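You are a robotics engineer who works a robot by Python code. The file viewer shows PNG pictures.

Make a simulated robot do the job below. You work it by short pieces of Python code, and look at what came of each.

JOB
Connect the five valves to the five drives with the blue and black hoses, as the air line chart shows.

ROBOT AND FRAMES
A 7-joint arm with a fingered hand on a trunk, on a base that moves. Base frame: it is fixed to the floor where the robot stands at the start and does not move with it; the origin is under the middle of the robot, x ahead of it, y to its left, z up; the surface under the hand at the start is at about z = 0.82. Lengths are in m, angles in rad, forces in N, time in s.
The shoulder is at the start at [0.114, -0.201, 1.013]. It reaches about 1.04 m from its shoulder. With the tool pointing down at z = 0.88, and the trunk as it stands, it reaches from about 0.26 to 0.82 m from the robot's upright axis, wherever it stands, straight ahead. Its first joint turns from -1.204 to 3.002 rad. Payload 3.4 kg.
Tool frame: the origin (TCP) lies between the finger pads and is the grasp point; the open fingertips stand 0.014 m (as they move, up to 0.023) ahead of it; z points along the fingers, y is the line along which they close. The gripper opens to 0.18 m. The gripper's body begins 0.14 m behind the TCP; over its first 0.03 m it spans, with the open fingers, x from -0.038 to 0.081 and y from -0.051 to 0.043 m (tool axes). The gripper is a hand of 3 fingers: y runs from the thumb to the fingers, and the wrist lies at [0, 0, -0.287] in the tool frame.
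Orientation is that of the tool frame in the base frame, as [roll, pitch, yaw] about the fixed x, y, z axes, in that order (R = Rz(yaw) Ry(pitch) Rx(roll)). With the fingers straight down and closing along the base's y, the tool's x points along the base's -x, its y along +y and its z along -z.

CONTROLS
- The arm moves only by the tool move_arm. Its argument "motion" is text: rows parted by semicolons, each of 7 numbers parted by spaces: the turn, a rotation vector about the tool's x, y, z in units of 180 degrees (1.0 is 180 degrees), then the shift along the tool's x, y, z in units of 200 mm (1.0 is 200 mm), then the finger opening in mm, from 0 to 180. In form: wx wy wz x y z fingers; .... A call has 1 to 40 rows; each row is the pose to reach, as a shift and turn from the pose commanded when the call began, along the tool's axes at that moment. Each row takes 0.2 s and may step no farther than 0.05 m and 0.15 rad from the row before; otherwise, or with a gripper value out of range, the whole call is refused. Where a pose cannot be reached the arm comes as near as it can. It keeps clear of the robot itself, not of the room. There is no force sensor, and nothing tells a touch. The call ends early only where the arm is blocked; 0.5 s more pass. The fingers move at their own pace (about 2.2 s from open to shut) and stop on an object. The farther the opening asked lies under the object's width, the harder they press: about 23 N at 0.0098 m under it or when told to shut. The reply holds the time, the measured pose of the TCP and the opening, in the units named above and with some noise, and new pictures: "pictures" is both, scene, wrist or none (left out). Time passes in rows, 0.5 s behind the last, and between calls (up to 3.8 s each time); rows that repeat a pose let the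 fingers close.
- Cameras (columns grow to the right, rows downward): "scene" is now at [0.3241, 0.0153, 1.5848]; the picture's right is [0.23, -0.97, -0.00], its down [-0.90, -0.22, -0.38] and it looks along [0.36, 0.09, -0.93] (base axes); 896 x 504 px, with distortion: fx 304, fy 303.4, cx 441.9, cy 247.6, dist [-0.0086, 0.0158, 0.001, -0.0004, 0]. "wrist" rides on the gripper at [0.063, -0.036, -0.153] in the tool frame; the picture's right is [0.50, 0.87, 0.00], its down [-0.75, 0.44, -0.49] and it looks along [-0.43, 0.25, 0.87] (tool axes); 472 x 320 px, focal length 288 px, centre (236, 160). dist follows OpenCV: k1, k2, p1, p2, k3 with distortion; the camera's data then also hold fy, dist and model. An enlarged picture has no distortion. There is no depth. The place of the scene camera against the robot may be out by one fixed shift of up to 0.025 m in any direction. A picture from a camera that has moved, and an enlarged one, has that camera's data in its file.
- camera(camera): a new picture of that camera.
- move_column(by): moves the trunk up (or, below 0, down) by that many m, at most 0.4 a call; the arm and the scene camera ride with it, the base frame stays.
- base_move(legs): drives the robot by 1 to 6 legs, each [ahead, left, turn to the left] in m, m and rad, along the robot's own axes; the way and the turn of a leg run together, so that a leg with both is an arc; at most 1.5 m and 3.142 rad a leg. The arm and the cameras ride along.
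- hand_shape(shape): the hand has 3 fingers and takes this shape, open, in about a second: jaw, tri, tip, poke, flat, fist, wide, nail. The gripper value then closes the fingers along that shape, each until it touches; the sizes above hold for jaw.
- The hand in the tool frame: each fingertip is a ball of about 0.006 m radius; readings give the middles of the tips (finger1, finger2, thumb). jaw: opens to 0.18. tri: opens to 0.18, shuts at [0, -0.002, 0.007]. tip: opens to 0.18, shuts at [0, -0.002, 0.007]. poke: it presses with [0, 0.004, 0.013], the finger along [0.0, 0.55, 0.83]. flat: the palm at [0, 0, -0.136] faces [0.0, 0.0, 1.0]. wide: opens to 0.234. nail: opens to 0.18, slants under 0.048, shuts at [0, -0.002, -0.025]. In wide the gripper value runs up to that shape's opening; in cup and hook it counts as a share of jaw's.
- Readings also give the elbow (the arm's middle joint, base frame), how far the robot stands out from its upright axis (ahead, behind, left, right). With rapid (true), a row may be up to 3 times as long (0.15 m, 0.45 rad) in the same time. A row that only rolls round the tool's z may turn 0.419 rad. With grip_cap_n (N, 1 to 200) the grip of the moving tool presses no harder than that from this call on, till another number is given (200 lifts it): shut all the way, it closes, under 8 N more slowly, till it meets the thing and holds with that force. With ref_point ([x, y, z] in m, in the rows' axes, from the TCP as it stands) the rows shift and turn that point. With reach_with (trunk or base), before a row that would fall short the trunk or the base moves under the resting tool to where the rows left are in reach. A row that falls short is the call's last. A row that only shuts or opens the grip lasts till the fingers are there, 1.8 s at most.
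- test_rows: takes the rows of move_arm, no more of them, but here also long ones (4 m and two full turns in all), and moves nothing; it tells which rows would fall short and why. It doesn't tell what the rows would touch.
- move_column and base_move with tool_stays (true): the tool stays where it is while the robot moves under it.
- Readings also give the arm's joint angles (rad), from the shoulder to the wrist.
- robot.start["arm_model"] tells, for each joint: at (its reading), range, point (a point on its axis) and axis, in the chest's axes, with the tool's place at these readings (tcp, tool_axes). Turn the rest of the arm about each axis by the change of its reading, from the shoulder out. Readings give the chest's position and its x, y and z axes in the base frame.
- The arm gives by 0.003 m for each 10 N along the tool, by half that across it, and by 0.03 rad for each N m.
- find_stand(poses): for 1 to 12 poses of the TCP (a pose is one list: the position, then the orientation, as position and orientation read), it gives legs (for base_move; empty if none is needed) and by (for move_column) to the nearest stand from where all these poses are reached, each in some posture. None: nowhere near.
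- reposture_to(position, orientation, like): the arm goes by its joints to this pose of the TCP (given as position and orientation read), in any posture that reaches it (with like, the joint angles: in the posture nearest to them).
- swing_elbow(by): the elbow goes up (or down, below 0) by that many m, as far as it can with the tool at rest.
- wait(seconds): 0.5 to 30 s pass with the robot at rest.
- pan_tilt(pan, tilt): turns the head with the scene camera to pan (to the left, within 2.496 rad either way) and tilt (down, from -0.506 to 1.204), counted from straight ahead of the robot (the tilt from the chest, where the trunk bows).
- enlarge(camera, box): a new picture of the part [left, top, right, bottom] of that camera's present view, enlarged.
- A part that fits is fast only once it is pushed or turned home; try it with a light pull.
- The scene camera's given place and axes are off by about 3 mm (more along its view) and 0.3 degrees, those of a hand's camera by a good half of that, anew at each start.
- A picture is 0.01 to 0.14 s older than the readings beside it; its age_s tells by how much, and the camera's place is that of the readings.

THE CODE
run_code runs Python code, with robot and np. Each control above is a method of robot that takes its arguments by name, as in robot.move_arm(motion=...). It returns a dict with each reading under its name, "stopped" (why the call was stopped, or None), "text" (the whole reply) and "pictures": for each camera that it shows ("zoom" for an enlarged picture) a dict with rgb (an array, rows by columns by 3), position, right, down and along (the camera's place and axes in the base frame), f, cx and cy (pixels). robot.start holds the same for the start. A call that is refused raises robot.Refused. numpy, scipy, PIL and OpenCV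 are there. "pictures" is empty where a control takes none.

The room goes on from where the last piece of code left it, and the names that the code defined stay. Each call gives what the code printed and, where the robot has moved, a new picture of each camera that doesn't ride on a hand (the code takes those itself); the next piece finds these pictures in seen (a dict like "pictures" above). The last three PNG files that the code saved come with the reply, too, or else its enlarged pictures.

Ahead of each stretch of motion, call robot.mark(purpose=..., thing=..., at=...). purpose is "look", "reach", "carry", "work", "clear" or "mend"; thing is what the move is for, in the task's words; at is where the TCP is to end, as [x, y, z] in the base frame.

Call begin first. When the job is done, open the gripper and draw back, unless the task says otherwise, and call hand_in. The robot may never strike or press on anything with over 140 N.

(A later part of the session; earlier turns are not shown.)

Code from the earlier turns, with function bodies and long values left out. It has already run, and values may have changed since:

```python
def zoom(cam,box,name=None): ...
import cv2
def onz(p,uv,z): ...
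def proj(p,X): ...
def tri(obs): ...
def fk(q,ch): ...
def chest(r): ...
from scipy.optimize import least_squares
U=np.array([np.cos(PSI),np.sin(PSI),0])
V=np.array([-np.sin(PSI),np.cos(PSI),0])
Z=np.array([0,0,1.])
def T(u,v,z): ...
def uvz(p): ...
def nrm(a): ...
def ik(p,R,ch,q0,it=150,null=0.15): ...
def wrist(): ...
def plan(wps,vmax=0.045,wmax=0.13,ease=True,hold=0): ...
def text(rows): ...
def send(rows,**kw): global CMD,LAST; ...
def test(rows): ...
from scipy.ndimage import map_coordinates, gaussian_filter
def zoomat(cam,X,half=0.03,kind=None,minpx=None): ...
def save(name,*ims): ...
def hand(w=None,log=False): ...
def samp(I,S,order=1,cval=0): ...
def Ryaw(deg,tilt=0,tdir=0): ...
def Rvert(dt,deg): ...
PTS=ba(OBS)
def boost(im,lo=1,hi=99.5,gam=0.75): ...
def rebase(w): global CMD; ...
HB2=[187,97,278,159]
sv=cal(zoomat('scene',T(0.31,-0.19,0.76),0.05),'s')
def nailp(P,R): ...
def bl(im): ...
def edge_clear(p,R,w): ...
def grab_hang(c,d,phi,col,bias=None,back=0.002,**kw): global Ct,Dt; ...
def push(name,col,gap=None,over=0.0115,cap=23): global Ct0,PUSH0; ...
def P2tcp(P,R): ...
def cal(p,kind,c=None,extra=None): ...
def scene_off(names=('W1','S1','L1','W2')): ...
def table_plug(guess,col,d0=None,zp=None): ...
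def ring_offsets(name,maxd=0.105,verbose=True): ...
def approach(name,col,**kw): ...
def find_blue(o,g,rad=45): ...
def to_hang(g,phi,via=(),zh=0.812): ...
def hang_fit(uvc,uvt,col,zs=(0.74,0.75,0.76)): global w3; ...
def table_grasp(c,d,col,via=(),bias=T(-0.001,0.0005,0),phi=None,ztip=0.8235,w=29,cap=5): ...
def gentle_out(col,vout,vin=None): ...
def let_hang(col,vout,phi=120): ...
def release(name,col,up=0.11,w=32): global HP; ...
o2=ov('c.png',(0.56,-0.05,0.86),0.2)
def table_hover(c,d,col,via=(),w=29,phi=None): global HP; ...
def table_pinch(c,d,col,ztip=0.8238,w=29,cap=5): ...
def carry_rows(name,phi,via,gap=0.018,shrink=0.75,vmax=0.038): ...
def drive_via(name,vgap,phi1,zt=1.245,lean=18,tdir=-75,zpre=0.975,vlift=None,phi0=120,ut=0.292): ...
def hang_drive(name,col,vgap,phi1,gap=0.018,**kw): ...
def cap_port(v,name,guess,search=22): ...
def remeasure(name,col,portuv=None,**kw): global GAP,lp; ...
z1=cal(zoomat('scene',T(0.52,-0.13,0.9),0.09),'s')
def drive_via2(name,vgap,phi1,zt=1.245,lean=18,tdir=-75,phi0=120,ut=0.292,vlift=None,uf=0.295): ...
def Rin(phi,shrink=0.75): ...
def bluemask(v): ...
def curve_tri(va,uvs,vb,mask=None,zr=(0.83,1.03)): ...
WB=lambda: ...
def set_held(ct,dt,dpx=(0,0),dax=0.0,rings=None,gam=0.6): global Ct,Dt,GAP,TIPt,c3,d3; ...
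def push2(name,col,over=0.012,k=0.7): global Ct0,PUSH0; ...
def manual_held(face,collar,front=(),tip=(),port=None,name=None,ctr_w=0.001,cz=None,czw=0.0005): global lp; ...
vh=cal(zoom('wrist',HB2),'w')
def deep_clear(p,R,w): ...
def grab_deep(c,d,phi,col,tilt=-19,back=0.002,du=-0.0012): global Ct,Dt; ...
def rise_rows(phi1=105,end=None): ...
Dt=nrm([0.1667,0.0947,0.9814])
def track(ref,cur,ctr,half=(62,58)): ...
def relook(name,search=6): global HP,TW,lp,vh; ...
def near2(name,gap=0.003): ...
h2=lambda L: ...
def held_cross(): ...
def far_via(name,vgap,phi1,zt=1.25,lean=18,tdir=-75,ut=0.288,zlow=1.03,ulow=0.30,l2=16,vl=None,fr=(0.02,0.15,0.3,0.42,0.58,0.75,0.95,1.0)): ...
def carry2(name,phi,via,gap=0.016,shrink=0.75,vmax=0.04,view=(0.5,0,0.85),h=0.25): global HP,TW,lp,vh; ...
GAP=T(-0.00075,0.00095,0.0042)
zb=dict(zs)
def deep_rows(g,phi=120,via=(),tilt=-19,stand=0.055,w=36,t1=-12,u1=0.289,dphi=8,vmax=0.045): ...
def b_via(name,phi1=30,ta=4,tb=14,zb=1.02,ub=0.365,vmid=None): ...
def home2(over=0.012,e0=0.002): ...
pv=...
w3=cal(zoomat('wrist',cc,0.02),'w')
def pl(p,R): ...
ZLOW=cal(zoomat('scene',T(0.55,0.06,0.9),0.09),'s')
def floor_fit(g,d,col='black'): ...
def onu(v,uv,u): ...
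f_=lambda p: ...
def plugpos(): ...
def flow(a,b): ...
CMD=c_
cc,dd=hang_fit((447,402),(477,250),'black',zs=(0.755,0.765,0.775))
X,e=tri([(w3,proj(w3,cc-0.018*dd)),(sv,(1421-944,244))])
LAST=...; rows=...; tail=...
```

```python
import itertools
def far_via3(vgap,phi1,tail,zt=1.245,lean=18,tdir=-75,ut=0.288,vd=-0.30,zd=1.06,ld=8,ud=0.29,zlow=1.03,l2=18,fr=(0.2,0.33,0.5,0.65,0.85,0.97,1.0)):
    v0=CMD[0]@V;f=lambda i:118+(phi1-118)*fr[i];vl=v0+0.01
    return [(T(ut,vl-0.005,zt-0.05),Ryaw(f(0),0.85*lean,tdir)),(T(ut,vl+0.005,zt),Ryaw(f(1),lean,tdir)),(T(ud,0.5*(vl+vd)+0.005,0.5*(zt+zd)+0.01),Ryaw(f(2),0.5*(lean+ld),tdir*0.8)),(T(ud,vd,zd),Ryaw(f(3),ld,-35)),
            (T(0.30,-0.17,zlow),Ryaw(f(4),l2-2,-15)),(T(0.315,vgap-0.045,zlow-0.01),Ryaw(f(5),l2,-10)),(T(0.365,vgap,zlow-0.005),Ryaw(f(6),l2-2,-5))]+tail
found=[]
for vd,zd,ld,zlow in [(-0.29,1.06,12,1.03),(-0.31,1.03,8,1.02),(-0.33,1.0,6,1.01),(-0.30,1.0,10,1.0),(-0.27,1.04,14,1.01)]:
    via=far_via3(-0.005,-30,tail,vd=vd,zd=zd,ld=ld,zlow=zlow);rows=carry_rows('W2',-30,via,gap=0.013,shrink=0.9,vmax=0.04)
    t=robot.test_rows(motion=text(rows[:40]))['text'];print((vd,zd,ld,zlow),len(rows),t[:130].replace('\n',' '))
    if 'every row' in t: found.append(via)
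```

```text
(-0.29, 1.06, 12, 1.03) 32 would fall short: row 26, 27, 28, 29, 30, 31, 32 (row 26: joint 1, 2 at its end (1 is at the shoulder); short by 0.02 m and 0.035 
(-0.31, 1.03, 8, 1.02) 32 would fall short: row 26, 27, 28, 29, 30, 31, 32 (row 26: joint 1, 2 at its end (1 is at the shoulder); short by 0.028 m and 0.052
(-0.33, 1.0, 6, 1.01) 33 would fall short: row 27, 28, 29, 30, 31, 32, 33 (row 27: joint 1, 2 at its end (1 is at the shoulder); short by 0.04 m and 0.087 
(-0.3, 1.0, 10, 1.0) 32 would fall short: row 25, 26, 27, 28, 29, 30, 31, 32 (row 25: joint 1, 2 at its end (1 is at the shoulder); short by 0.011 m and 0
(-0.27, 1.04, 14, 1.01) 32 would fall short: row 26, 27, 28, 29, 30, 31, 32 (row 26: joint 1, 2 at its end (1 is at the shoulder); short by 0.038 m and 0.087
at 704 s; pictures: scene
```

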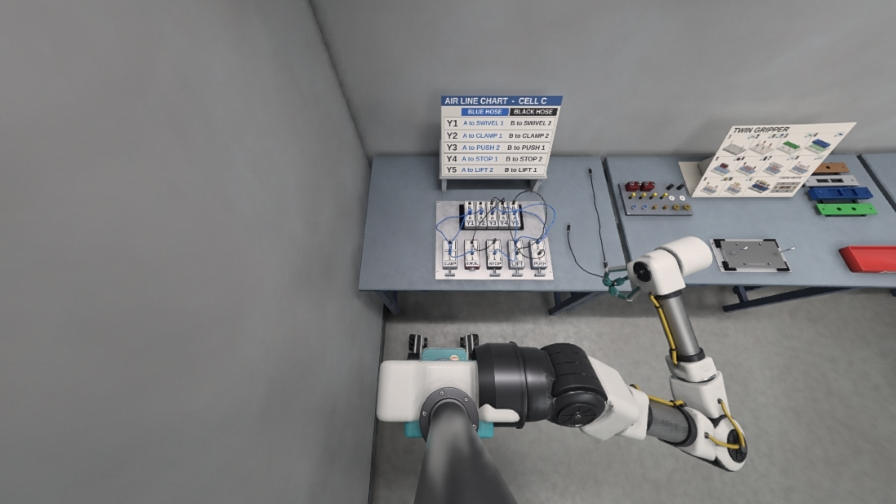

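```python
def far_via4(vgap,phi1,tail,zt=1.245,lean=24,tdir=-70,ut=0.288,dv=-0.02,l3=22,zlow=1.02,l2=19,fr=(0.2,0.33,0.52,0.72,0.95,1.0)):
    v0=CMD[0]@V;f=lambda i:118+(phi1-118)*fr[i];vl=v0+dv
    return [(T(ut+0.005,vl,zt-0.07),Ryaw(f(0),0.8*lean,tdir)),(T(ut,vl+0.005,zt),Ryaw(f(1),lean,tdir)),(T(0.293,vl+0.07,zt-0.08),Ryaw(f(2),l3,tdir*0.7)),(T(0.30,-0.23,zlow+0.04),Ryaw(f(3),l2+1,-25)),(T(0.31,vgap-0.05,zlow),Ryaw(f(4),l2,-12)),(T(0.365,vgap,zlow),Ryaw(f(5),l2-2,-5))]+tail
found=[]
for kw in [dict(),dict(dv=-0.04,lean=20,l3=20),dict(lean=28,l3=26),dict(lean=24,zt=1.225),dict(dv=-0.05,lean=26,l3=24,zt=1.235),dict(lean=24,tdir=-50),dict(lean=30,tdir=-55,l3=28,zt=1.23)]:
    via=far_via4(-0.005,-30,tail,**kw);rows=carry_rows('W2',-30,via,gap=0.013,shrink=0.9,vmax=0.04)
    t=robot.test_rows(motion=text(rows[:40]))['text'];print(kw,len(rows),t[:110].replace('\n',' '))
    if 'every row' in t: found.append((kw,via))
```

```text
{} 31 would fall short: row 8, 9, 25, 26, 27, 28, 29, 30, 31 (row 8: joint 1, 6 at its end (1 is at the shoulder); s
{'dv': -0.04, 'lean': 20, 'l3': 20} 31 would fall short: row 7, 8, 9, 25, 26, 27, 28, 29, 30, 31 (row 7: joint 1, 6 at its end (1 is at the shoulder)
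{'lean': 28, 'l3': 26} 32 would fall short: row 8, 9, 10, 26, 27, 28, 29, 30, 31, 32 (row 8: joint 1, 6 at its end (1 is at the shoulder
{'lean': 24, 'zt': 1.225} 31 would fall short: row 25, 26, 27, 28, 29, 30, 31 (row 25: joint 1, 2 at its end (1 is at the shoulder); short 
{'dv': -0.05, 'lean': 26, 'l3': 24, 'zt': 1.235} 32 would fall short: row 8, 9, 10, 26, 27, 28, 29, 30, 31, 32 (row 8: joint 1, 6 at its end (1 is at the shoulder
{'lean': 24, 'tdir': -50} 31 would fall short: row 7, 8, 9, 10, 25, 26, 27, 28, 29, 30, 31 (row 7: joint 1, 6 at its end (1 is at the shoul
{'lean': 30, 'tdir': -55, 'l3': 28, 'zt': 1.23} 32 would fall short: row 8, 9, 10, 11, 26, 27, 28, 29, 30, 31, 32 (row 8: joint 1, 6 at its end (1 is at the shou
at 704 s; pictures: scene
```

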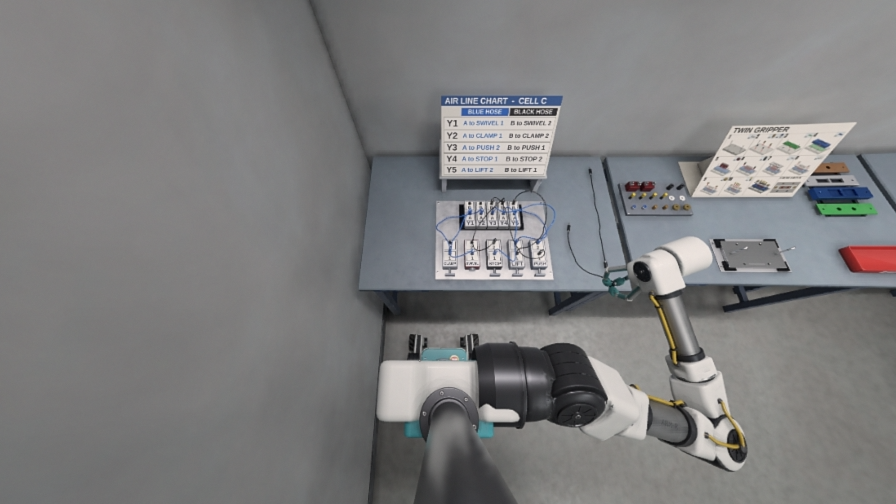

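```python
v0=CMD[0]@V
wp=[(T(0.289,v0+0.01,1.195),Ryaw(90,15,-75),0),(T(0.288,v0+0.025,1.25),Ryaw(68,18,-75),0),(T(0.293,v0+0.075,1.17),Ryaw(42,16,-50),0),(T(0.297,-0.265,1.07),Ryaw(20,14,-20),0)]
rows=plan(wp,vmax=0.036);t=test(rows)
if 'every row' in t:
    send(rows);print(uvz(LAST['elbow']))
    Ri_=Rvert(nrm(Dt*[.9,.9,1]),-30)
    via=[(T(0.30,-0.16,1.035),Ryaw(0,17,-15)),(T(0.312,-0.05,1.02),Ryaw(-22,19,-10)),(T(0.365,-0.005,1.02),Ryaw(-30,17,-5))]+tail
    rows=carry_rows('W2',-30,via,gap=0.013,shrink=0.9,vmax=0.038);t=test(rows)
```

```text
16 rows: every row is in reach
fingertips at the last pose, as now bent (base frame): [[0.325, -0.217, 1.065], [0.331, -0.231, 1.062], [0.314, -0.232, 1.067]]
t 707.3 uvz [ 0.2965 -0.2654  1.071 ] err mm [-0.5 -0.5  1. ] rot [-0.001  0.011 -0.002] w 0.0114 q [-0.777, 1.47, 0.644, 2.382, 1.641, -1.651, 0.414] tips [[0.0084, 0.0034, 0.0056], [-0.0056, 0.0052, 0.0075], [0.0002, -0.0116, 0.0059]]
[ 0.0397 -0.4518  1.3867]
17 rows: would fall short: row 10, 11, 12, 13, 14, 15, 16, 17 (row 10: joint 1, 2 at its end (1 is at the shoulder); short by 0.009 m and 0.017 rad; another posture of the arm reaches the last pose; with reach_with the robot looks for a place from which the rows are in reach)
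fingertips at the last pose, as now bent (base frame): [[0.532, 0.093, 0.908], [0.527, 0.08, 0.909], [0.514, 0.092, 0.91]]
at 707 s; pictures: scene
```

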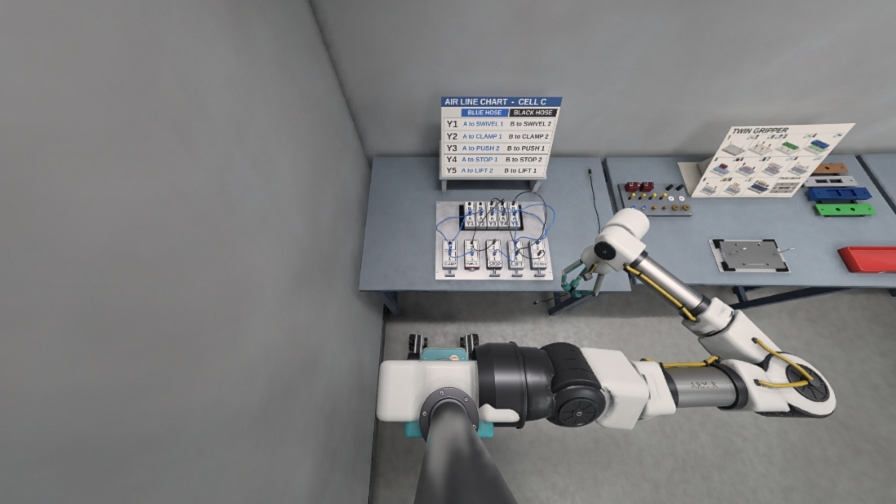

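```python
ch=chest(LAST);q0=np.array(LAST['joint angles']);pT,RT=T(0.308,-0.11,1.03),Ryaw(-10,18,-12)
qT,e,m=ik(pT,RT,ch,np.array([0.7,1.0,-0.9,2.4,1.6,-1.8,1.2]),it=120,null=0.05);print(np.round(qT,2),e,m)
for s in np.linspace(0,1,9):
    p_,R_,P,A=fk(q0+s*(qT-q0),ch);print(round(s,2),np.round(uvz(p_),3),'tool z',np.round(uvz(R_[:,2]),2),'elbow',np.round(uvz(P[3]),2))
```

```text
[ 0.89  1.19 -1.15  2.42  1.56 -1.67  1.37] 2.323412251038192e-16 0.09291683517004845
0.0 [ 0.294 -0.265  1.073] tool z [-0.23  0.08 -0.97] elbow [ 0.04 -0.46  1.38]
0.12 [ 0.289 -0.251  1.062] tool z [-0.24  0.11 -0.96] elbow [ 0.04 -0.46  1.37]
0.25 [ 0.288 -0.232  1.051] tool z [-0.25  0.15 -0.96] elbow [ 0.04 -0.46  1.35]
0.38 [ 0.289 -0.208  1.042] tool z [-0.26  0.17 -0.95] elbow [ 0.05 -0.45  1.33]
0.5 [ 0.292 -0.183  1.035] tool z [-0.27  0.18 -0.94] elbow [ 0.07 -0.45  1.32]
0.62 [ 0.296 -0.158  1.031] tool z [-0.28  0.18 -0.94] elbow [ 0.09 -0.44  1.31]
0.75 [ 0.3   -0.136  1.029] tool z [-0.3   0.16 -0.94] elbow [ 0.12 -0.44  1.3 ]
0.88 [ 0.304 -0.119  1.029] tool z [-0.3   0.12 -0.95] elbow [ 0.14 -0.43  1.31]
1.0 [ 0.308 -0.11   1.03 ] tool z [-0.3   0.06 -0.95] elbow [ 0.17 -0.42  1.32]
at 707 s; pictures: none, as the robot has not moved
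```

```python
x=pl(pT,RT);r=robot.reposture_to(position=x[:3],orientation=x[3:],like=[float(a) for a in qT]);LAST=r;print(r['stopped'],uvz(r['position']),r['joint angles'],r['width']);CMD=[pT.copy(),RT.copy(),0];print(uvz(hand()[0]-pT)*1e3)
via=[(T(0.318,-0.045,1.022),Ryaw(-22,19,-10)),(T(0.365,-0.005,1.02),Ryaw(-30,17,-5))]+tail
if r['width']>0.005: r=carry2('W2',-30,via,gap=0.013,shrink=0.9,vmax=0.034,view=(0.48,0.03,0.85),h=0.17)
```

```text
None [ 0.3081 -0.1111  1.0307] [0.857, 1.203, -1.1, 2.438, 1.567, -1.677, 1.377] 0.0114
[ 0.5356 -0.6936  0.4652]
14 rows: every row is in reach
fingertips at the last pose, as now bent (base frame): [[0.532, 0.093, 0.908], [0.528, 0.079, 0.909], [0.514, 0.092, 0.91]]
t 718.5 uvz [0.5329 0.0234 0.916 ] err mm [ 0.3 -0.5  0.9] rot [ 0.002  0.002 -0.003] w 0.0113 q [1.075, 0.548, -1.478, 1.737, 1.176, -1.592, 1.721] tips [[0.0068, 0.0035, 0.0063], [-0.0056, 0.0052, 0.0075], [0.0002, -0.0116, 0.0059]]
  shift px [-2. -8.] 0.41
  rings {}
  no ring seen
  port px [308.  83.]
c [ 1.  -2.   7.1] tip [ 4.4 -1.  31.8] gap [ 2.57  0.26 13.57] tilt [0.01  0.012]
at 720 s; pictures: scene, a.png, b.png
```

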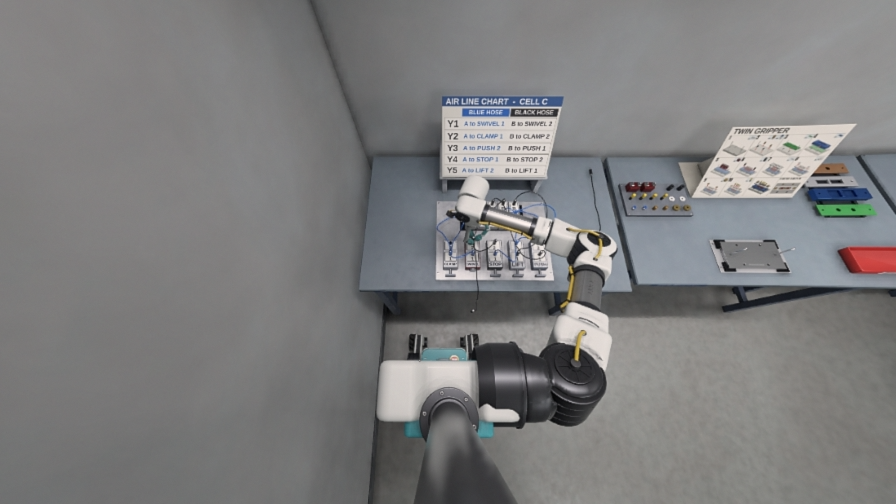

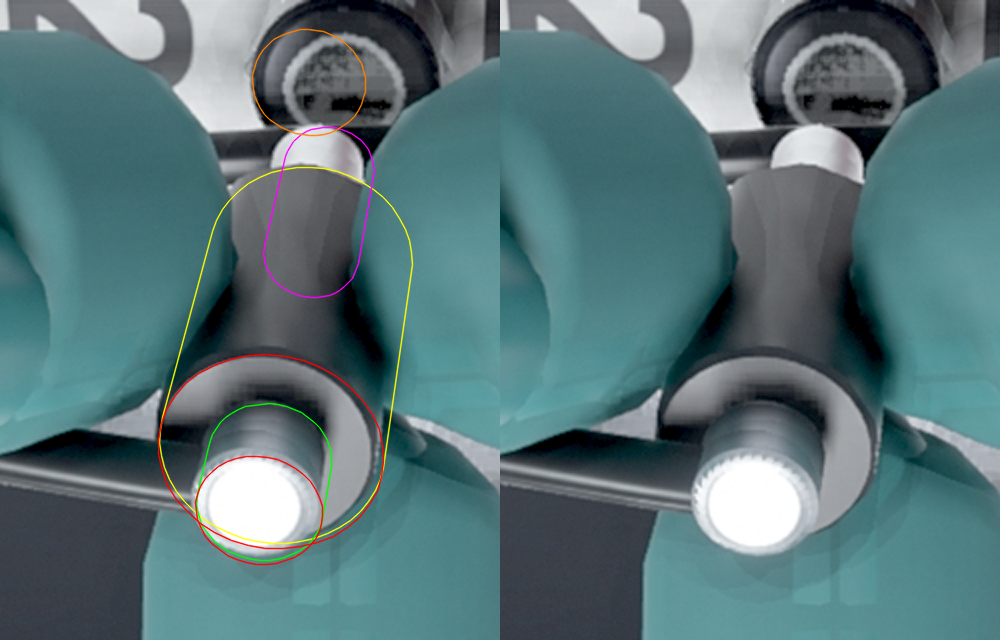

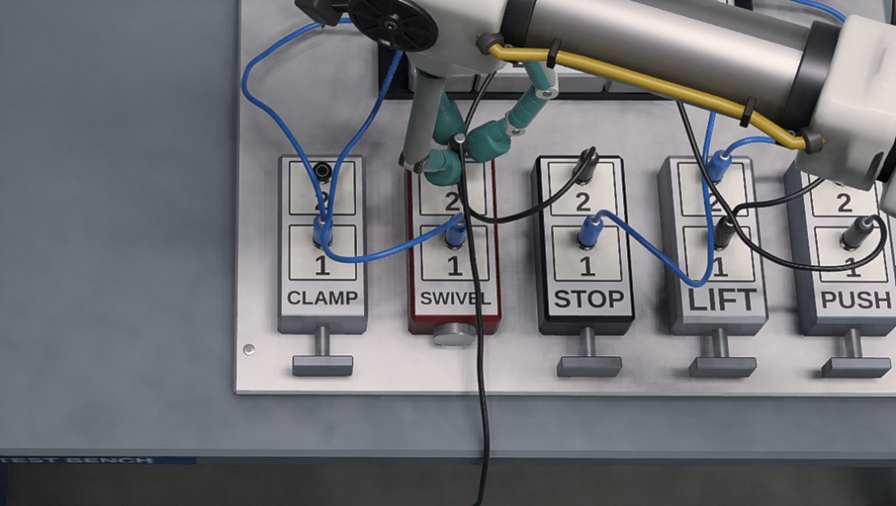

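```python
zw=cal(zoom('wrist',[150,60,327,180]),'w');zs2=cal(zoomat('scene',PTS['W2']+0.015*Z,0.02,minpx=20),'s')
save('a.png',cv2.resize(boost(zw['rgb'],gam=0.6),None,fx=2.5,fy=2.5,interpolation=cv2.INTER_CUBIC));save('b.png',cv2.resize(boost(zs2['rgb'],gam=0.7)[60:440,250:700],None,fx=2,fy=2,interpolation=cv2.INTER_CUBIC))
lp=onz(vh,((344+220)/2,88/2),PTS['W2'][2]);print(uvz(lp-PTS['W2'])*1e3)
for z in (0.865,0.872,0.876,0.88,0.885):
    X_=onz(vh,((240+220)/2,157/2),z);dep=(X_-vh['position'])@vh['along'];print(z,np.round(uvz(X_-lp)*1e3,1),'3.7 mm in px',round(0.0037*vh['f']/dep*2,1))
```

```text
[ 1.8534 -0.7459  0.    ]
0.865 [-8.  -8.  -5.1] 3.7 mm in px 50.3
0.872 [-7.2 -4.7  1.9] 3.7 mm in px 52.1
0.876 [-6.8 -2.8  5.9] 3.7 mm in px 53.2
0.88 [-6.3 -0.9  9.9] 3.7 mm in px 54.4
0.885 [-5.8  1.5 14.9] 3.7 mm in px 55.9
at 722 s; pictures: a.png, b.png
```

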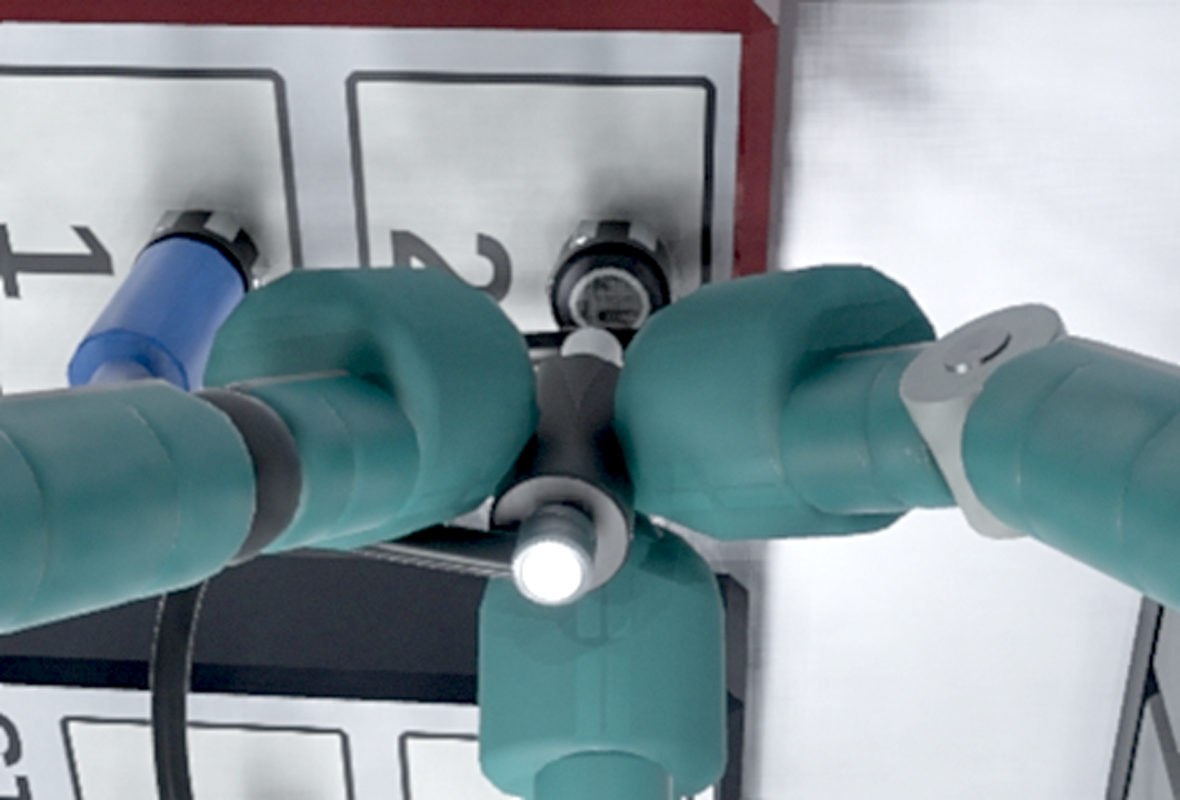

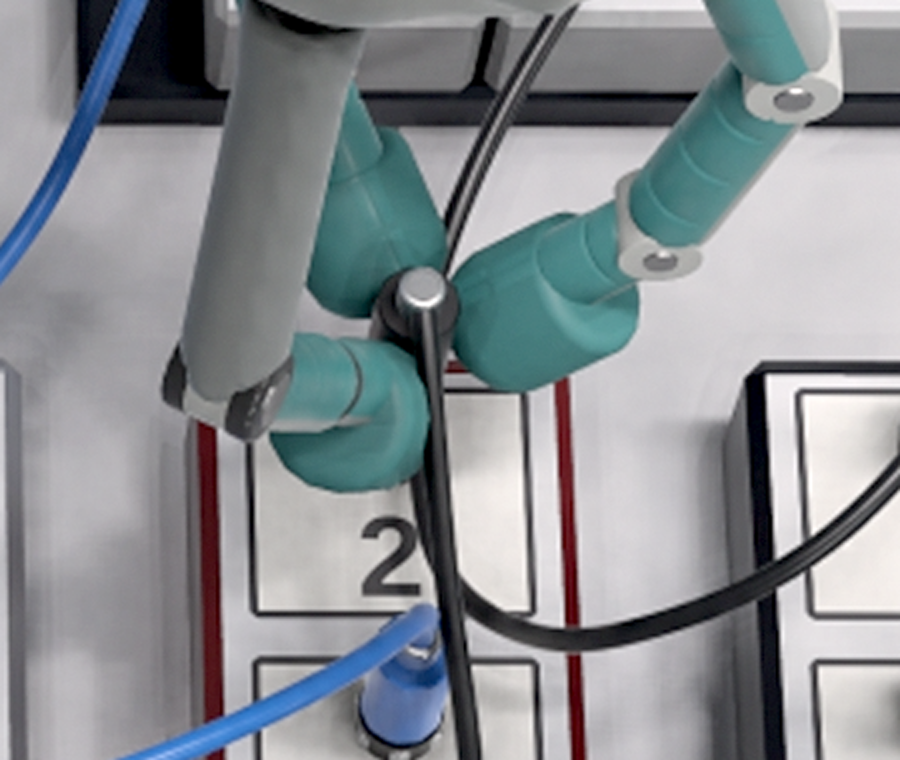

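```python
z=zoom('wrist',HB2); w=wrist()
zs=zoomat('scene',PTS['W2']+0.02*Z,0.09)
save('a.png',cv2.resize(boost(z['rgb'],gam=0.6),None,fx=2,fy=2,interpolation=cv2.INTER_CUBIC))
save('b.png',cv2.resize(boost(w['rgb'],gam=0.7),None,fx=2,fy=2,interpolation=cv2.INTER_CUBIC))
save('c.png',boost(zs['rgb'],gam=0.7))
print(uvz(CMD[0]),uvz(lp),uvz(PTS['W2']),GAP)
```

```text
[0.5327 0.0239 0.9151] [0.5316 0.0243 0.8701] [0.5297 0.0251 0.8701] [0.0025 0.0006 0.0136]
at 722 s; pictures: a.png, b.png, c.png
```

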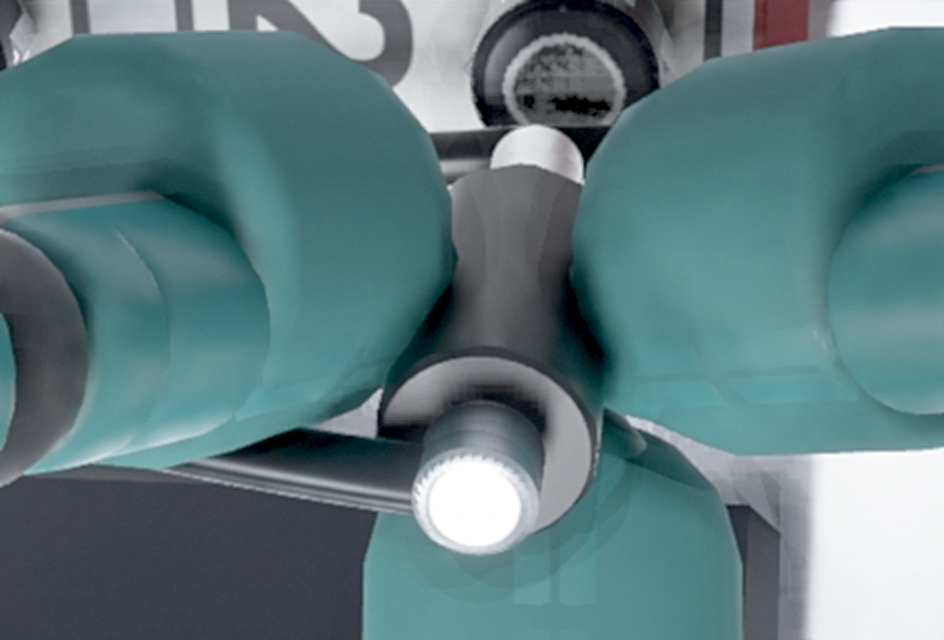

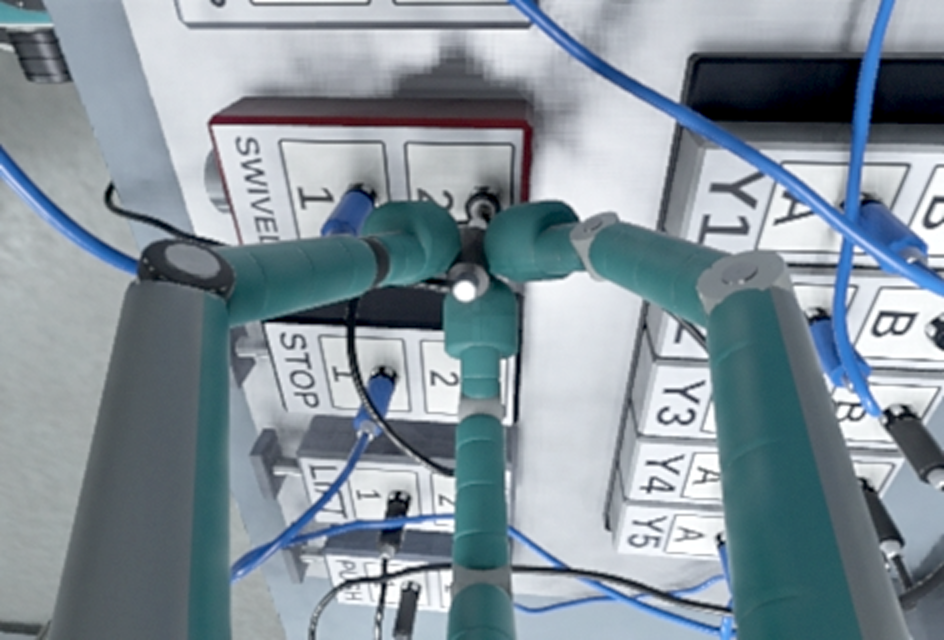

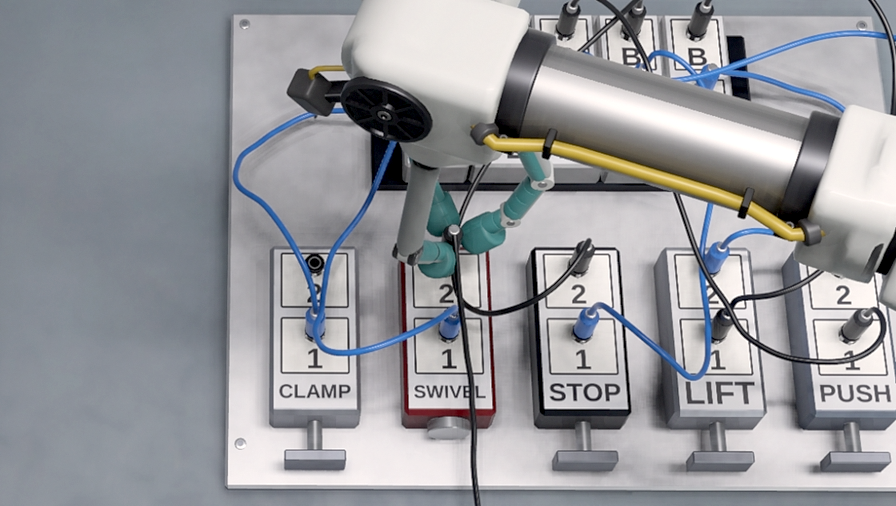

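```python
g=globals()
for k,v in list(g.items()):
    if isinstance(v,dict) and 'rgb' in v: print(k,v['rgb'].shape,np.round(uvz(v['position']),3),round(float(v['f'])),v.get('age_s'))
    elif isinstance(v,(list,tuple)) and len(v) and isinstance(v[0],dict) and 'rgb' in v[0]: print('list',k,len(v))
zs=zoomat('scene',T(0.51,0.0,0.89),0.045,minpx=20)
save('c.png',boost(zs['rgb'],gam=0.7))
z2=zoom('wrist',[120,80,270,182]);save('a.png',cv2.resize(boost(z2['rgb'],gam=0.55),None,fx=2,fy=2,interpolation=cv2.INTER_CUBIC))
z3=zoom('wrist',[130,120,290,228]);save('b.png',cv2.resize(boost(z3['rgb'],gam=0.55),None,fx=2,fy=2,interpolation=cv2.INTER_CUBIC))
import glob,os
print(sorted(glob.glob('*.png')+glob.glob('*.npz')+glob.glob('*.pkl')))
```

```text
z1 (506, 896, 3) [0.049 0.132 1.987] 1823 0.075
z2 (506, 896, 3) [0.055 0.136 1.979] 3053 0.098
z3 (320, 472, 3) [0.313 0.2   1.266] 646 0.084
z (320, 472, 3) [0.547 0.109 1.061] 1484 0.102
S0 (504, 896, 3) [ 0.324 -0.024  1.585] 304 0.096
W0 (320, 472, 3) [0.313 0.2   1.266] 288 0.084
zv (506, 896, 3) [ 0.324 -0.024  1.585] 1277 0.096
zb (506, 896, 3) [0.05  0.134 1.99 ] 3831 0.078
zk (506, 896, 3) [ 0.324 -0.024  1.585] 2185 0.096
zh (506, 896, 3) [ 0.324 -0.024  1.585] 807 0.096
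za (320, 472, 3) [0.313 0.2   1.266] 837 0.084
zb2 (320, 472, 3) [0.313 0.2   1.266] 969 0.084
zf (506, 896, 3) [ 0.324 -0.024  1.585] 941 0.096
zw (320, 472, 3) [0.546 0.111 1.064] 767 0.102
zs (506, 896, 3) [0.054 0.126 2.004] 1824 0.081
S1 (504, 896, 3) [ 0.127 -0.     1.756] 304 0.105
zd1 (506, 896, 3) [ 0.127 -0.     1.756] 1814 0.105
zb1 (506, 896, 3) [ 0.127 -0.     1.756] 1702 0.105
zk1 (506, 896, 3) [ 0.127 -0.     1.756] 2185 0.105
zbf1 (506, 896, 3) [ 0.127 -0.     1.756] 2182 0.105
zt2 (506, 896, 3) [ 0.127 -0.     1.756] 4375 0.105
S2 (504, 896, 3) [0.188 0.159 1.757] 304 0.097
zd2 (506, 896, 3) [0.188 0.159 1.757] 1510 0.097
W1 (320, 472, 3) [0.442 0.281 1.16 ] 288 0.103
zW1 (320, 472, 3) [0.442 0.281 1.16 ] 575 0.103
w1a (320, 472, 3) [0.442 0.281 1.16 ] 920 0.103
w1b (320, 472, 3) [0.442 0.281 1.16 ] 800 0.103
s3 (506, 896, 3) [0.189 0.159 1.757] 2047 0.081
s3d (506, 896, 3) [0.189 0.159 1.757] 1276 0.081
w1c (320, 472, 3) [0.442 0.281 1.16 ] 1022 0.103
wa (320, 472, 3) [0.442 0.28  1.161] 920 0.103
zz (320, 472, 3) [ 0.641 -0.051  1.043] 1534 0.078
W2 (320, 472, 3) [0.557 0.279 0.999] 288 0.079
w2a (320, 472, 3) [0.557 0.279 0.999] 708 0.079
s4 (506, 896, 3) [0.189 0.159 1.758] 1824 0.091
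w2b (320, 472, 3) [0.557 0.279 0.999] 1704 0.079
w2c (320, 472, 3) [0.557 0.279 0.999] 1296 0.079
W3 (320, 472, 3) [0.508 0.28  0.97 ] 288 0.103
w3a (320, 472, 3) [0.514 0.28  1.029] 693 0.09
s5 (506, 896, 3) [0.191 0.158 1.755] 1824 0.102
s6 (506, 896, 3) [0.188 0.154 1.757] 988 0.102
Wv (320, 472, 3) [0.508 0.28  0.97 ] 288 0.103
h1 (320, 472, 3) [0.422 0.062 1.072] 1484 0.085
s7 (506, 896, 3) [0.188 0.154 1.757] 1826 0.102
w (320, 472, 3) [0.547 0.109 1.061] 288 0.102
vh (320, 472, 3) [0.546 0.11  1.064] 1484 0.084
vsn (506, 896, 3) [0.189 0.169 1.739] 2545 0.102
v1 (320, 472, 3) [0.442 0.281 1.161] 920 0.103
v2 (320, 472, 3) [0.558 0.279 1.   ] 708 0.079
vv (320, 472, 3) [0.442 0.281 1.161] 920 0.103
o (506, 896, 3) [0.157 0.133 1.716] 957 0.093
S3 (504, 896, 3) [0.188 0.154 1.757] 304 0.102
e1 (506, 896, 3) [0.188 0.154 1.757] 3010 0.102
e1c (506, 896, 3) [0.186 0.165 1.741] 3010 0.102
W4 (320, 472, 3) [ 0.471 -0.036  1.011] 288 0.089
zA (320, 472, 3) [ 0.471 -0.036  1.011] 1060 0.089
e2 (320, 472, 3) [ 0.471 -0.036  1.011] 1160 0.089
W (320, 472, 3) [ 0.716 -0.089  1.076] 288 0.084
wv (320, 472, 3) [ 0.264 -0.454  0.967] 979 0.083
sv (506, 896, 3) [0.161 0.133 1.711] 3059 0.095
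w2 (320, 472, 3) [ 0.28  -0.061  0.99 ] 1718 0.089
s2 (506, 896, 3) [0.16  0.134 1.716] 3451 0.075
wv2 (320, 472, 3) [0.267 0.286 0.925] 977 0.082
sv2 (506, 896, 3) [0.136 0.154 1.743] 3061 0.094
w3 (320, 472, 3) [ 0.264 -0.454  0.967] 1704 0.083
sc_ (506, 896, 3) [0.061 0.141 1.892] 1814 0.092
s_ (506, 896, 3) [0.16  0.134 1.716] 3823 0.075
zs_ (506, 896, 3) [0.052 0.149 1.98 ] 4241 0.096
sh2 (506, 896, 3) [0.052 0.149 1.98 ] 1821 0.096
zb0 (506, 896, 3) [ 0.322 -0.014  1.57 ] 2185 0.096
z2_ (506, 896, 3) [0.055 0.138 1.993] 4762 0.09
sv0 (506, 896, 3) [0.051 0.137 1.982] 3490 0.084
vb (320, 472, 3) [ 0.641 -0.051  1.043] 1704 0.078
wc (320, 472, 3) [0.259 0.23  0.989] 288 0.107
sb (504, 896, 3) [-0.067  0.067  2.008] 304 0.099
h (320, 472, 3) [ 0.206 -0.205  0.164] 793 0.079
list ims 2
o2 (506, 896, 3) [0.05  0.135 1.99 ] 1554 0.088
WV1 (320, 472, 3) [ 0.265 -0.473  0.948] 930 0.104
WBpic (320, 472, 3) [ 0.448 -0.092  1.153] 288 0.094
w_ (320, 472, 3) [ 0.207 -0.213  0.186] 288 0.095
ZY5 (320, 472, 3) [ 0.643 -0.091  1.167] 1315 0.088
vz (320, 472, 3) [ 0.641 -0.051  1.043] 1534 0.078
pv (640, 944, 3) [ 0.311 -0.232  1.235] 575 None
ZLOW (506, 896, 3) [0.509 0.138 1.418] 1382 0.103
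i3 (320, 472, 3) [ 0.788 -0.355  0.963] 603 0.085
zs2 (506, 896, 3) [0.05  0.136 1.989] 3831 0.081
['a.png', 'b.png', 'c.png']
at 722 s; pictures: c.png, a.png, b.png
```

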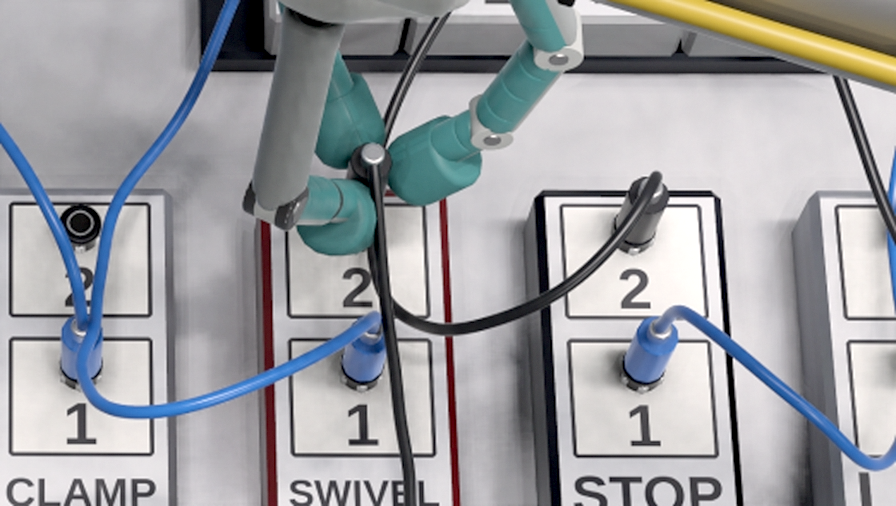

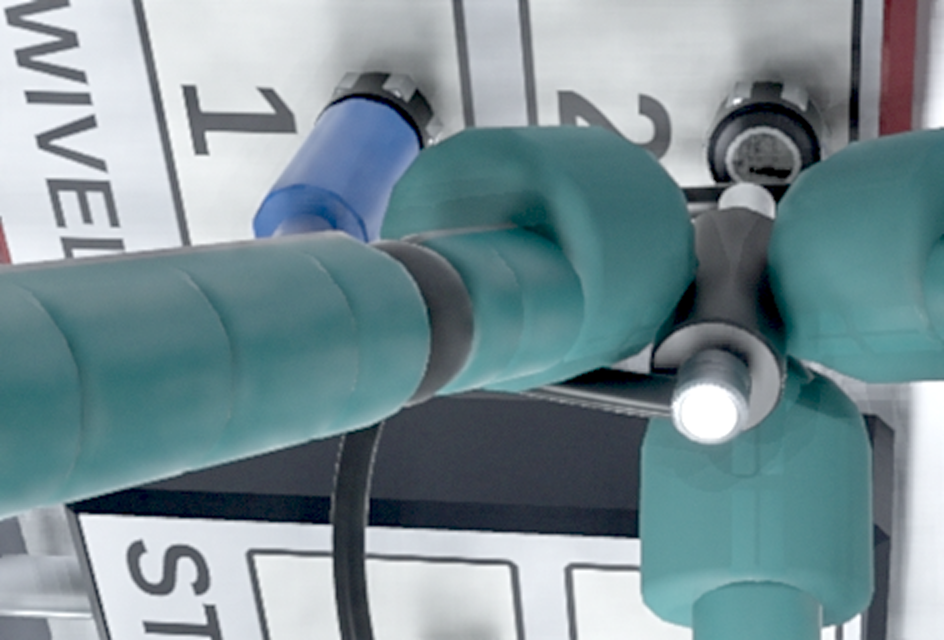

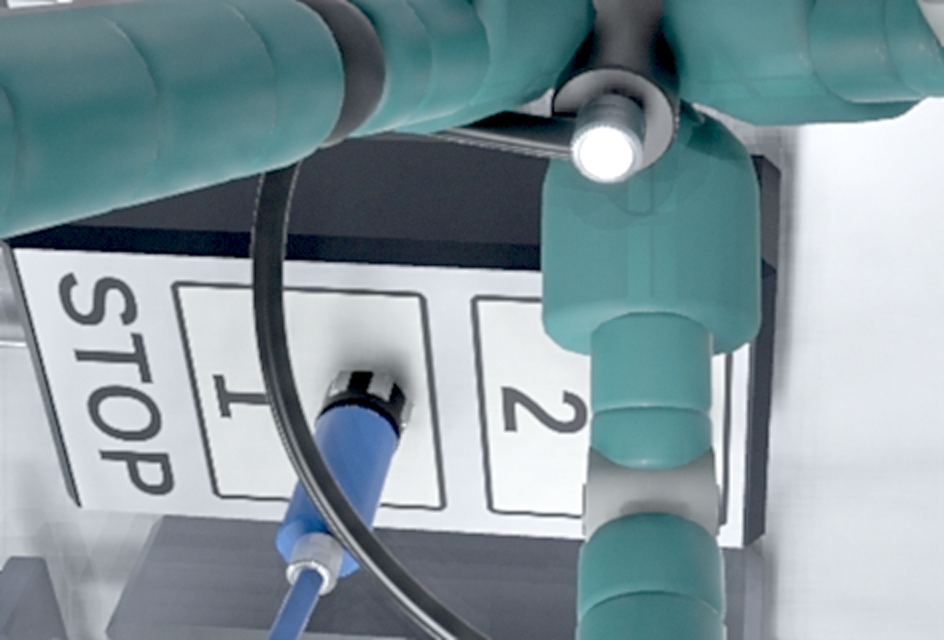

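```python
save('a.png',boost(z1['rgb'],gam=0.7),boost(o2['rgb'],gam=0.7))
save('b.png',boost(zs2['rgb'],gam=0.7),boost(zb['rgb'],gam=0.7))
save('c.png',boost(ZLOW['rgb'],gam=0.7),boost(pv['rgb'],gam=0.7))
for nm in ('z1','o2','zs2','zb','ZLOW'):
    v_=cal(g[nm],'s');print(nm,np.round(proj(v_,PTS['W2'])))
```

```text
code47:40: RuntimeWarning: invalid value encountered in divide
  a,b=np.percentile(im,[lo,hi]);return (np.clip((im.astype(float)-a)/(b-a),0,1)**gam*255).astype(np.uint8)
code47:40: RuntimeWarning: invalid value encountered in cast
  a,b=np.percentile(im,[lo,hi]);return (np.clip((im.astype(float)-a)/(b-a),0,1)**gam*255).astype(np.uint8)
z1 [228. 247.]
o2 [374. 275.]
zs2 [494. 256.]
zb [215. 257.]
ZLOW [571. 309.]
at 722 s; pictures: a.png, b.png, c.png
```

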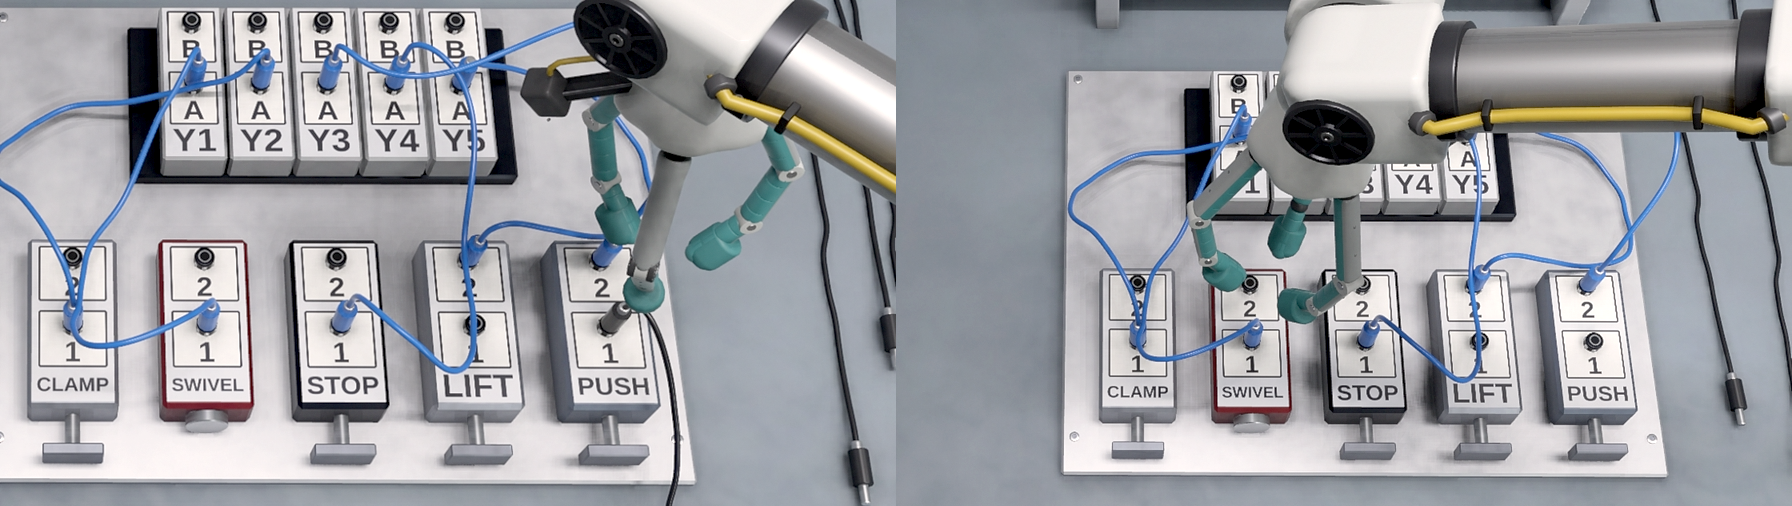

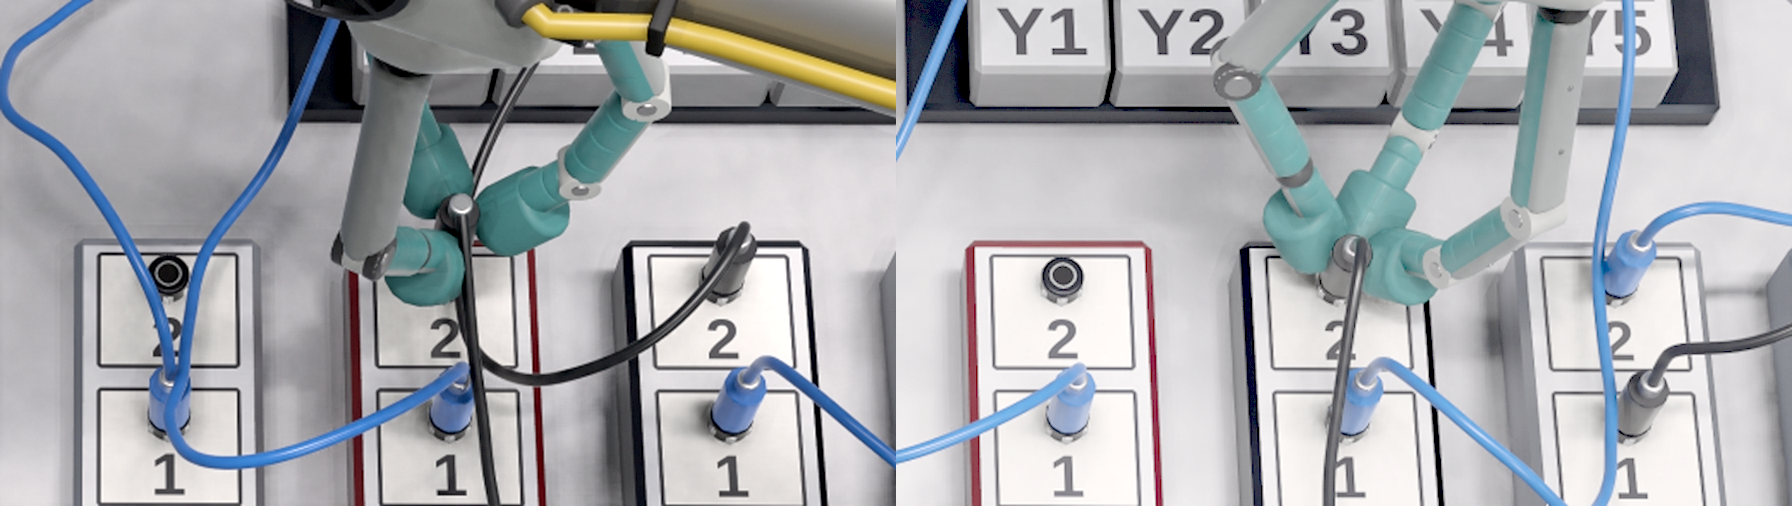

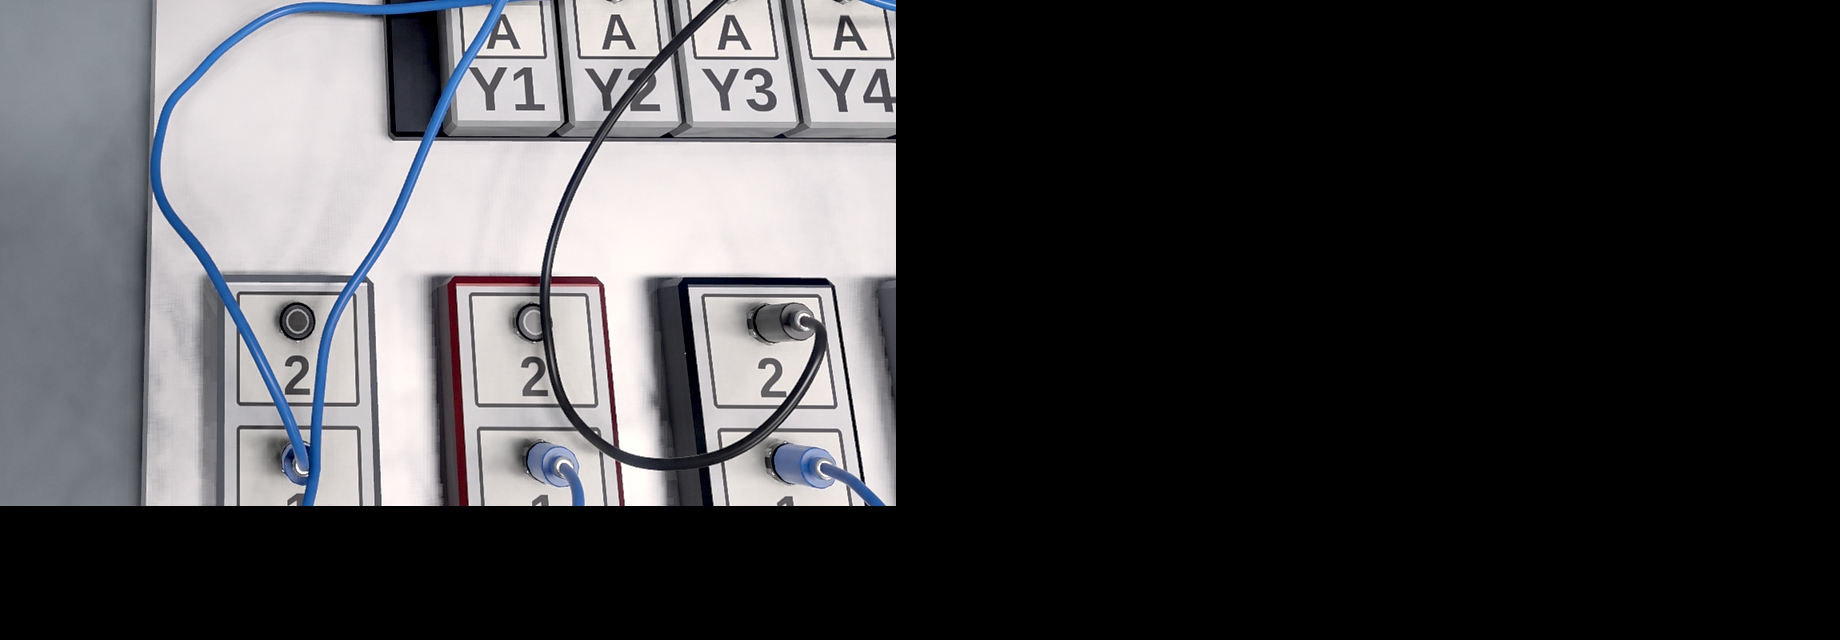

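```python
from scipy.interpolate import CubicSpline
from scipy.spatial import cKDTree
vL=cal(ZLOW,'s');vS=cal(zs,'s');vW=cal(zoom('wrist',HB2),'w');vW3=cal(z3,'w');vWb=cal(wrist(),'w')
# per-view offsets from known ports
print('ZLOW W2',proj(vL,PTS['W2']),'C2',proj(vL,PTS['C2']),' seen (534,322),(297,321)')
print('zs C2',proj(vS,PTS['C2']),' seen (80,222)')
print('wrist W2',proj(vW,lp)*2+.5)
def dark_center(im,p,n,half=9):
    g_=gaussian_filter(im.astype(float).mean(2),0.6);t=np.linspace(-half,half,4*half+1);q=np.array(p)+np.outer(t,n);val=samp(g_,q);bg=np.percentile(val,85);wt=np.clip(bg-val-0.3*(bg-val.min()),0,None);return np.array(p)+n*np.sum(wt*t)/wt.sum()
PL=np.array([(680,38),(640,82),(600,135),(572,190),(553,245),(546,290),(546,320),(548,360),(560,400),(585,435),(620,458),(665,465),(710,458),(760,432),(800,388),(820,345)],float)
PS=np.array([(635,215),(600,260),(560,290),(510,316),(460,329),(425,327),(400,312),(383,288),(375,255),(390,115),(405,80),(425,45),(442,18)],float)
PW=(np.array([(445,159),(480,157),(595,155)],float)-.5)/2
PW3=(np.array([(280,170),(270,230),(270,290),(278,370),(300,450),(345,525),(400,590),(470,637)],float)-.5)/2
PWb=(np.array([(682,320),(703,345)],float)-.5)/2
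oL=np.array([534,322])-proj(vL,PTS['W2']);oS=np.array([80,222])-proj(vS,PTS['C2']);oW=proj(vW,lp)-proj(vW,PTS['W2'])
def curve(zk):
    zz_=np.interp(np.arange(len(PL)),np.linspace(0,len(PL)-1,len(zk)),zk) if len(zk)!=len(PL) else zk
    X=np.array([onz(vL,p-oL,h_) for p,h_ in zip(PL,zz_)]);return X,CubicSpline(np.arange(len(PL)),X)(np.linspace(0,len(PL)-1,1500))
def res_(zk):
    X,C=curve(zk);out=[]
    for v_,P,o_,s_ in ((vS,PS,oS,2.0),(vW,PW,oW,3.0),(vW3,PW3,oW*vW3['f']/vW['f'],2.0),(vWb,PWb,oW*vWb['f']/vW['f'],1.0)):
        out+=list(cKDTree(proj(v_,C)+o_).query(P)[0]/s_)
    out+=list(np.diff(zk,2)/0.004);return np.array(out)
r=least_squares(res_,np.array([0.9,0.895,0.89,0.885,0.88,0.878,0.876,0.878,0.882,0.888,0.895,0.9,0.906,0.912,0.915,0.915]),diff_step=2e-4)
print(np.round(r.fun,1));X,C=curve(r.x);print(np.round([uvz(x) for x in X],4))
```

```text
ZLOW W2 [571.1308 308.635 ] C2 [328.1939 306.0014]  seen (534,322),(297,321)
zs C2 [ 80.97   223.2426]  seen (80,222)
wrist W2 [564.5185  89.1768]
[ 4.4  6.8  4.9  2.4  0.6  0.3  0.4  2.2  3.7  0.2  0.4  0.3  0.3  1.   0.6  0.8  0.2  0.7  0.7  1.6  3.   2.7  3.8  3.5  0.4  0.8  0.   0.6  0.2  0.3  0.7
  0.5  0.4 -0.  -0.   0.9  0.4 -0.3 -1.3 -2. ]
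[[ 0.6288 -0.0313  0.8958]
 [ 0.6136 -0.0168  0.8891]
 [ 0.595  -0.0019  0.8825]
 [ 0.5755  0.0092  0.8783]
 [ 0.5562  0.0171  0.875 ]
 [ 0.5406  0.0205  0.873 ]
 [ 0.5303  0.0216  0.874 ]
 [ 0.5168  0.0227  0.8769]
 [ 0.5038  0.0208  0.8814]
 [ 0.4929  0.0143  0.8857]
 [ 0.4861  0.0043  0.89  ]
 [ 0.4845 -0.0082  0.8977]
 [ 0.4872 -0.0201  0.9071]
 [ 0.4954 -0.0344  0.9153]
 [ 0.5087 -0.0479  0.9185]
 [ 0.522  -0.0585  0.9135]]
at 722 s; pictures: 2140_zoom.png
```

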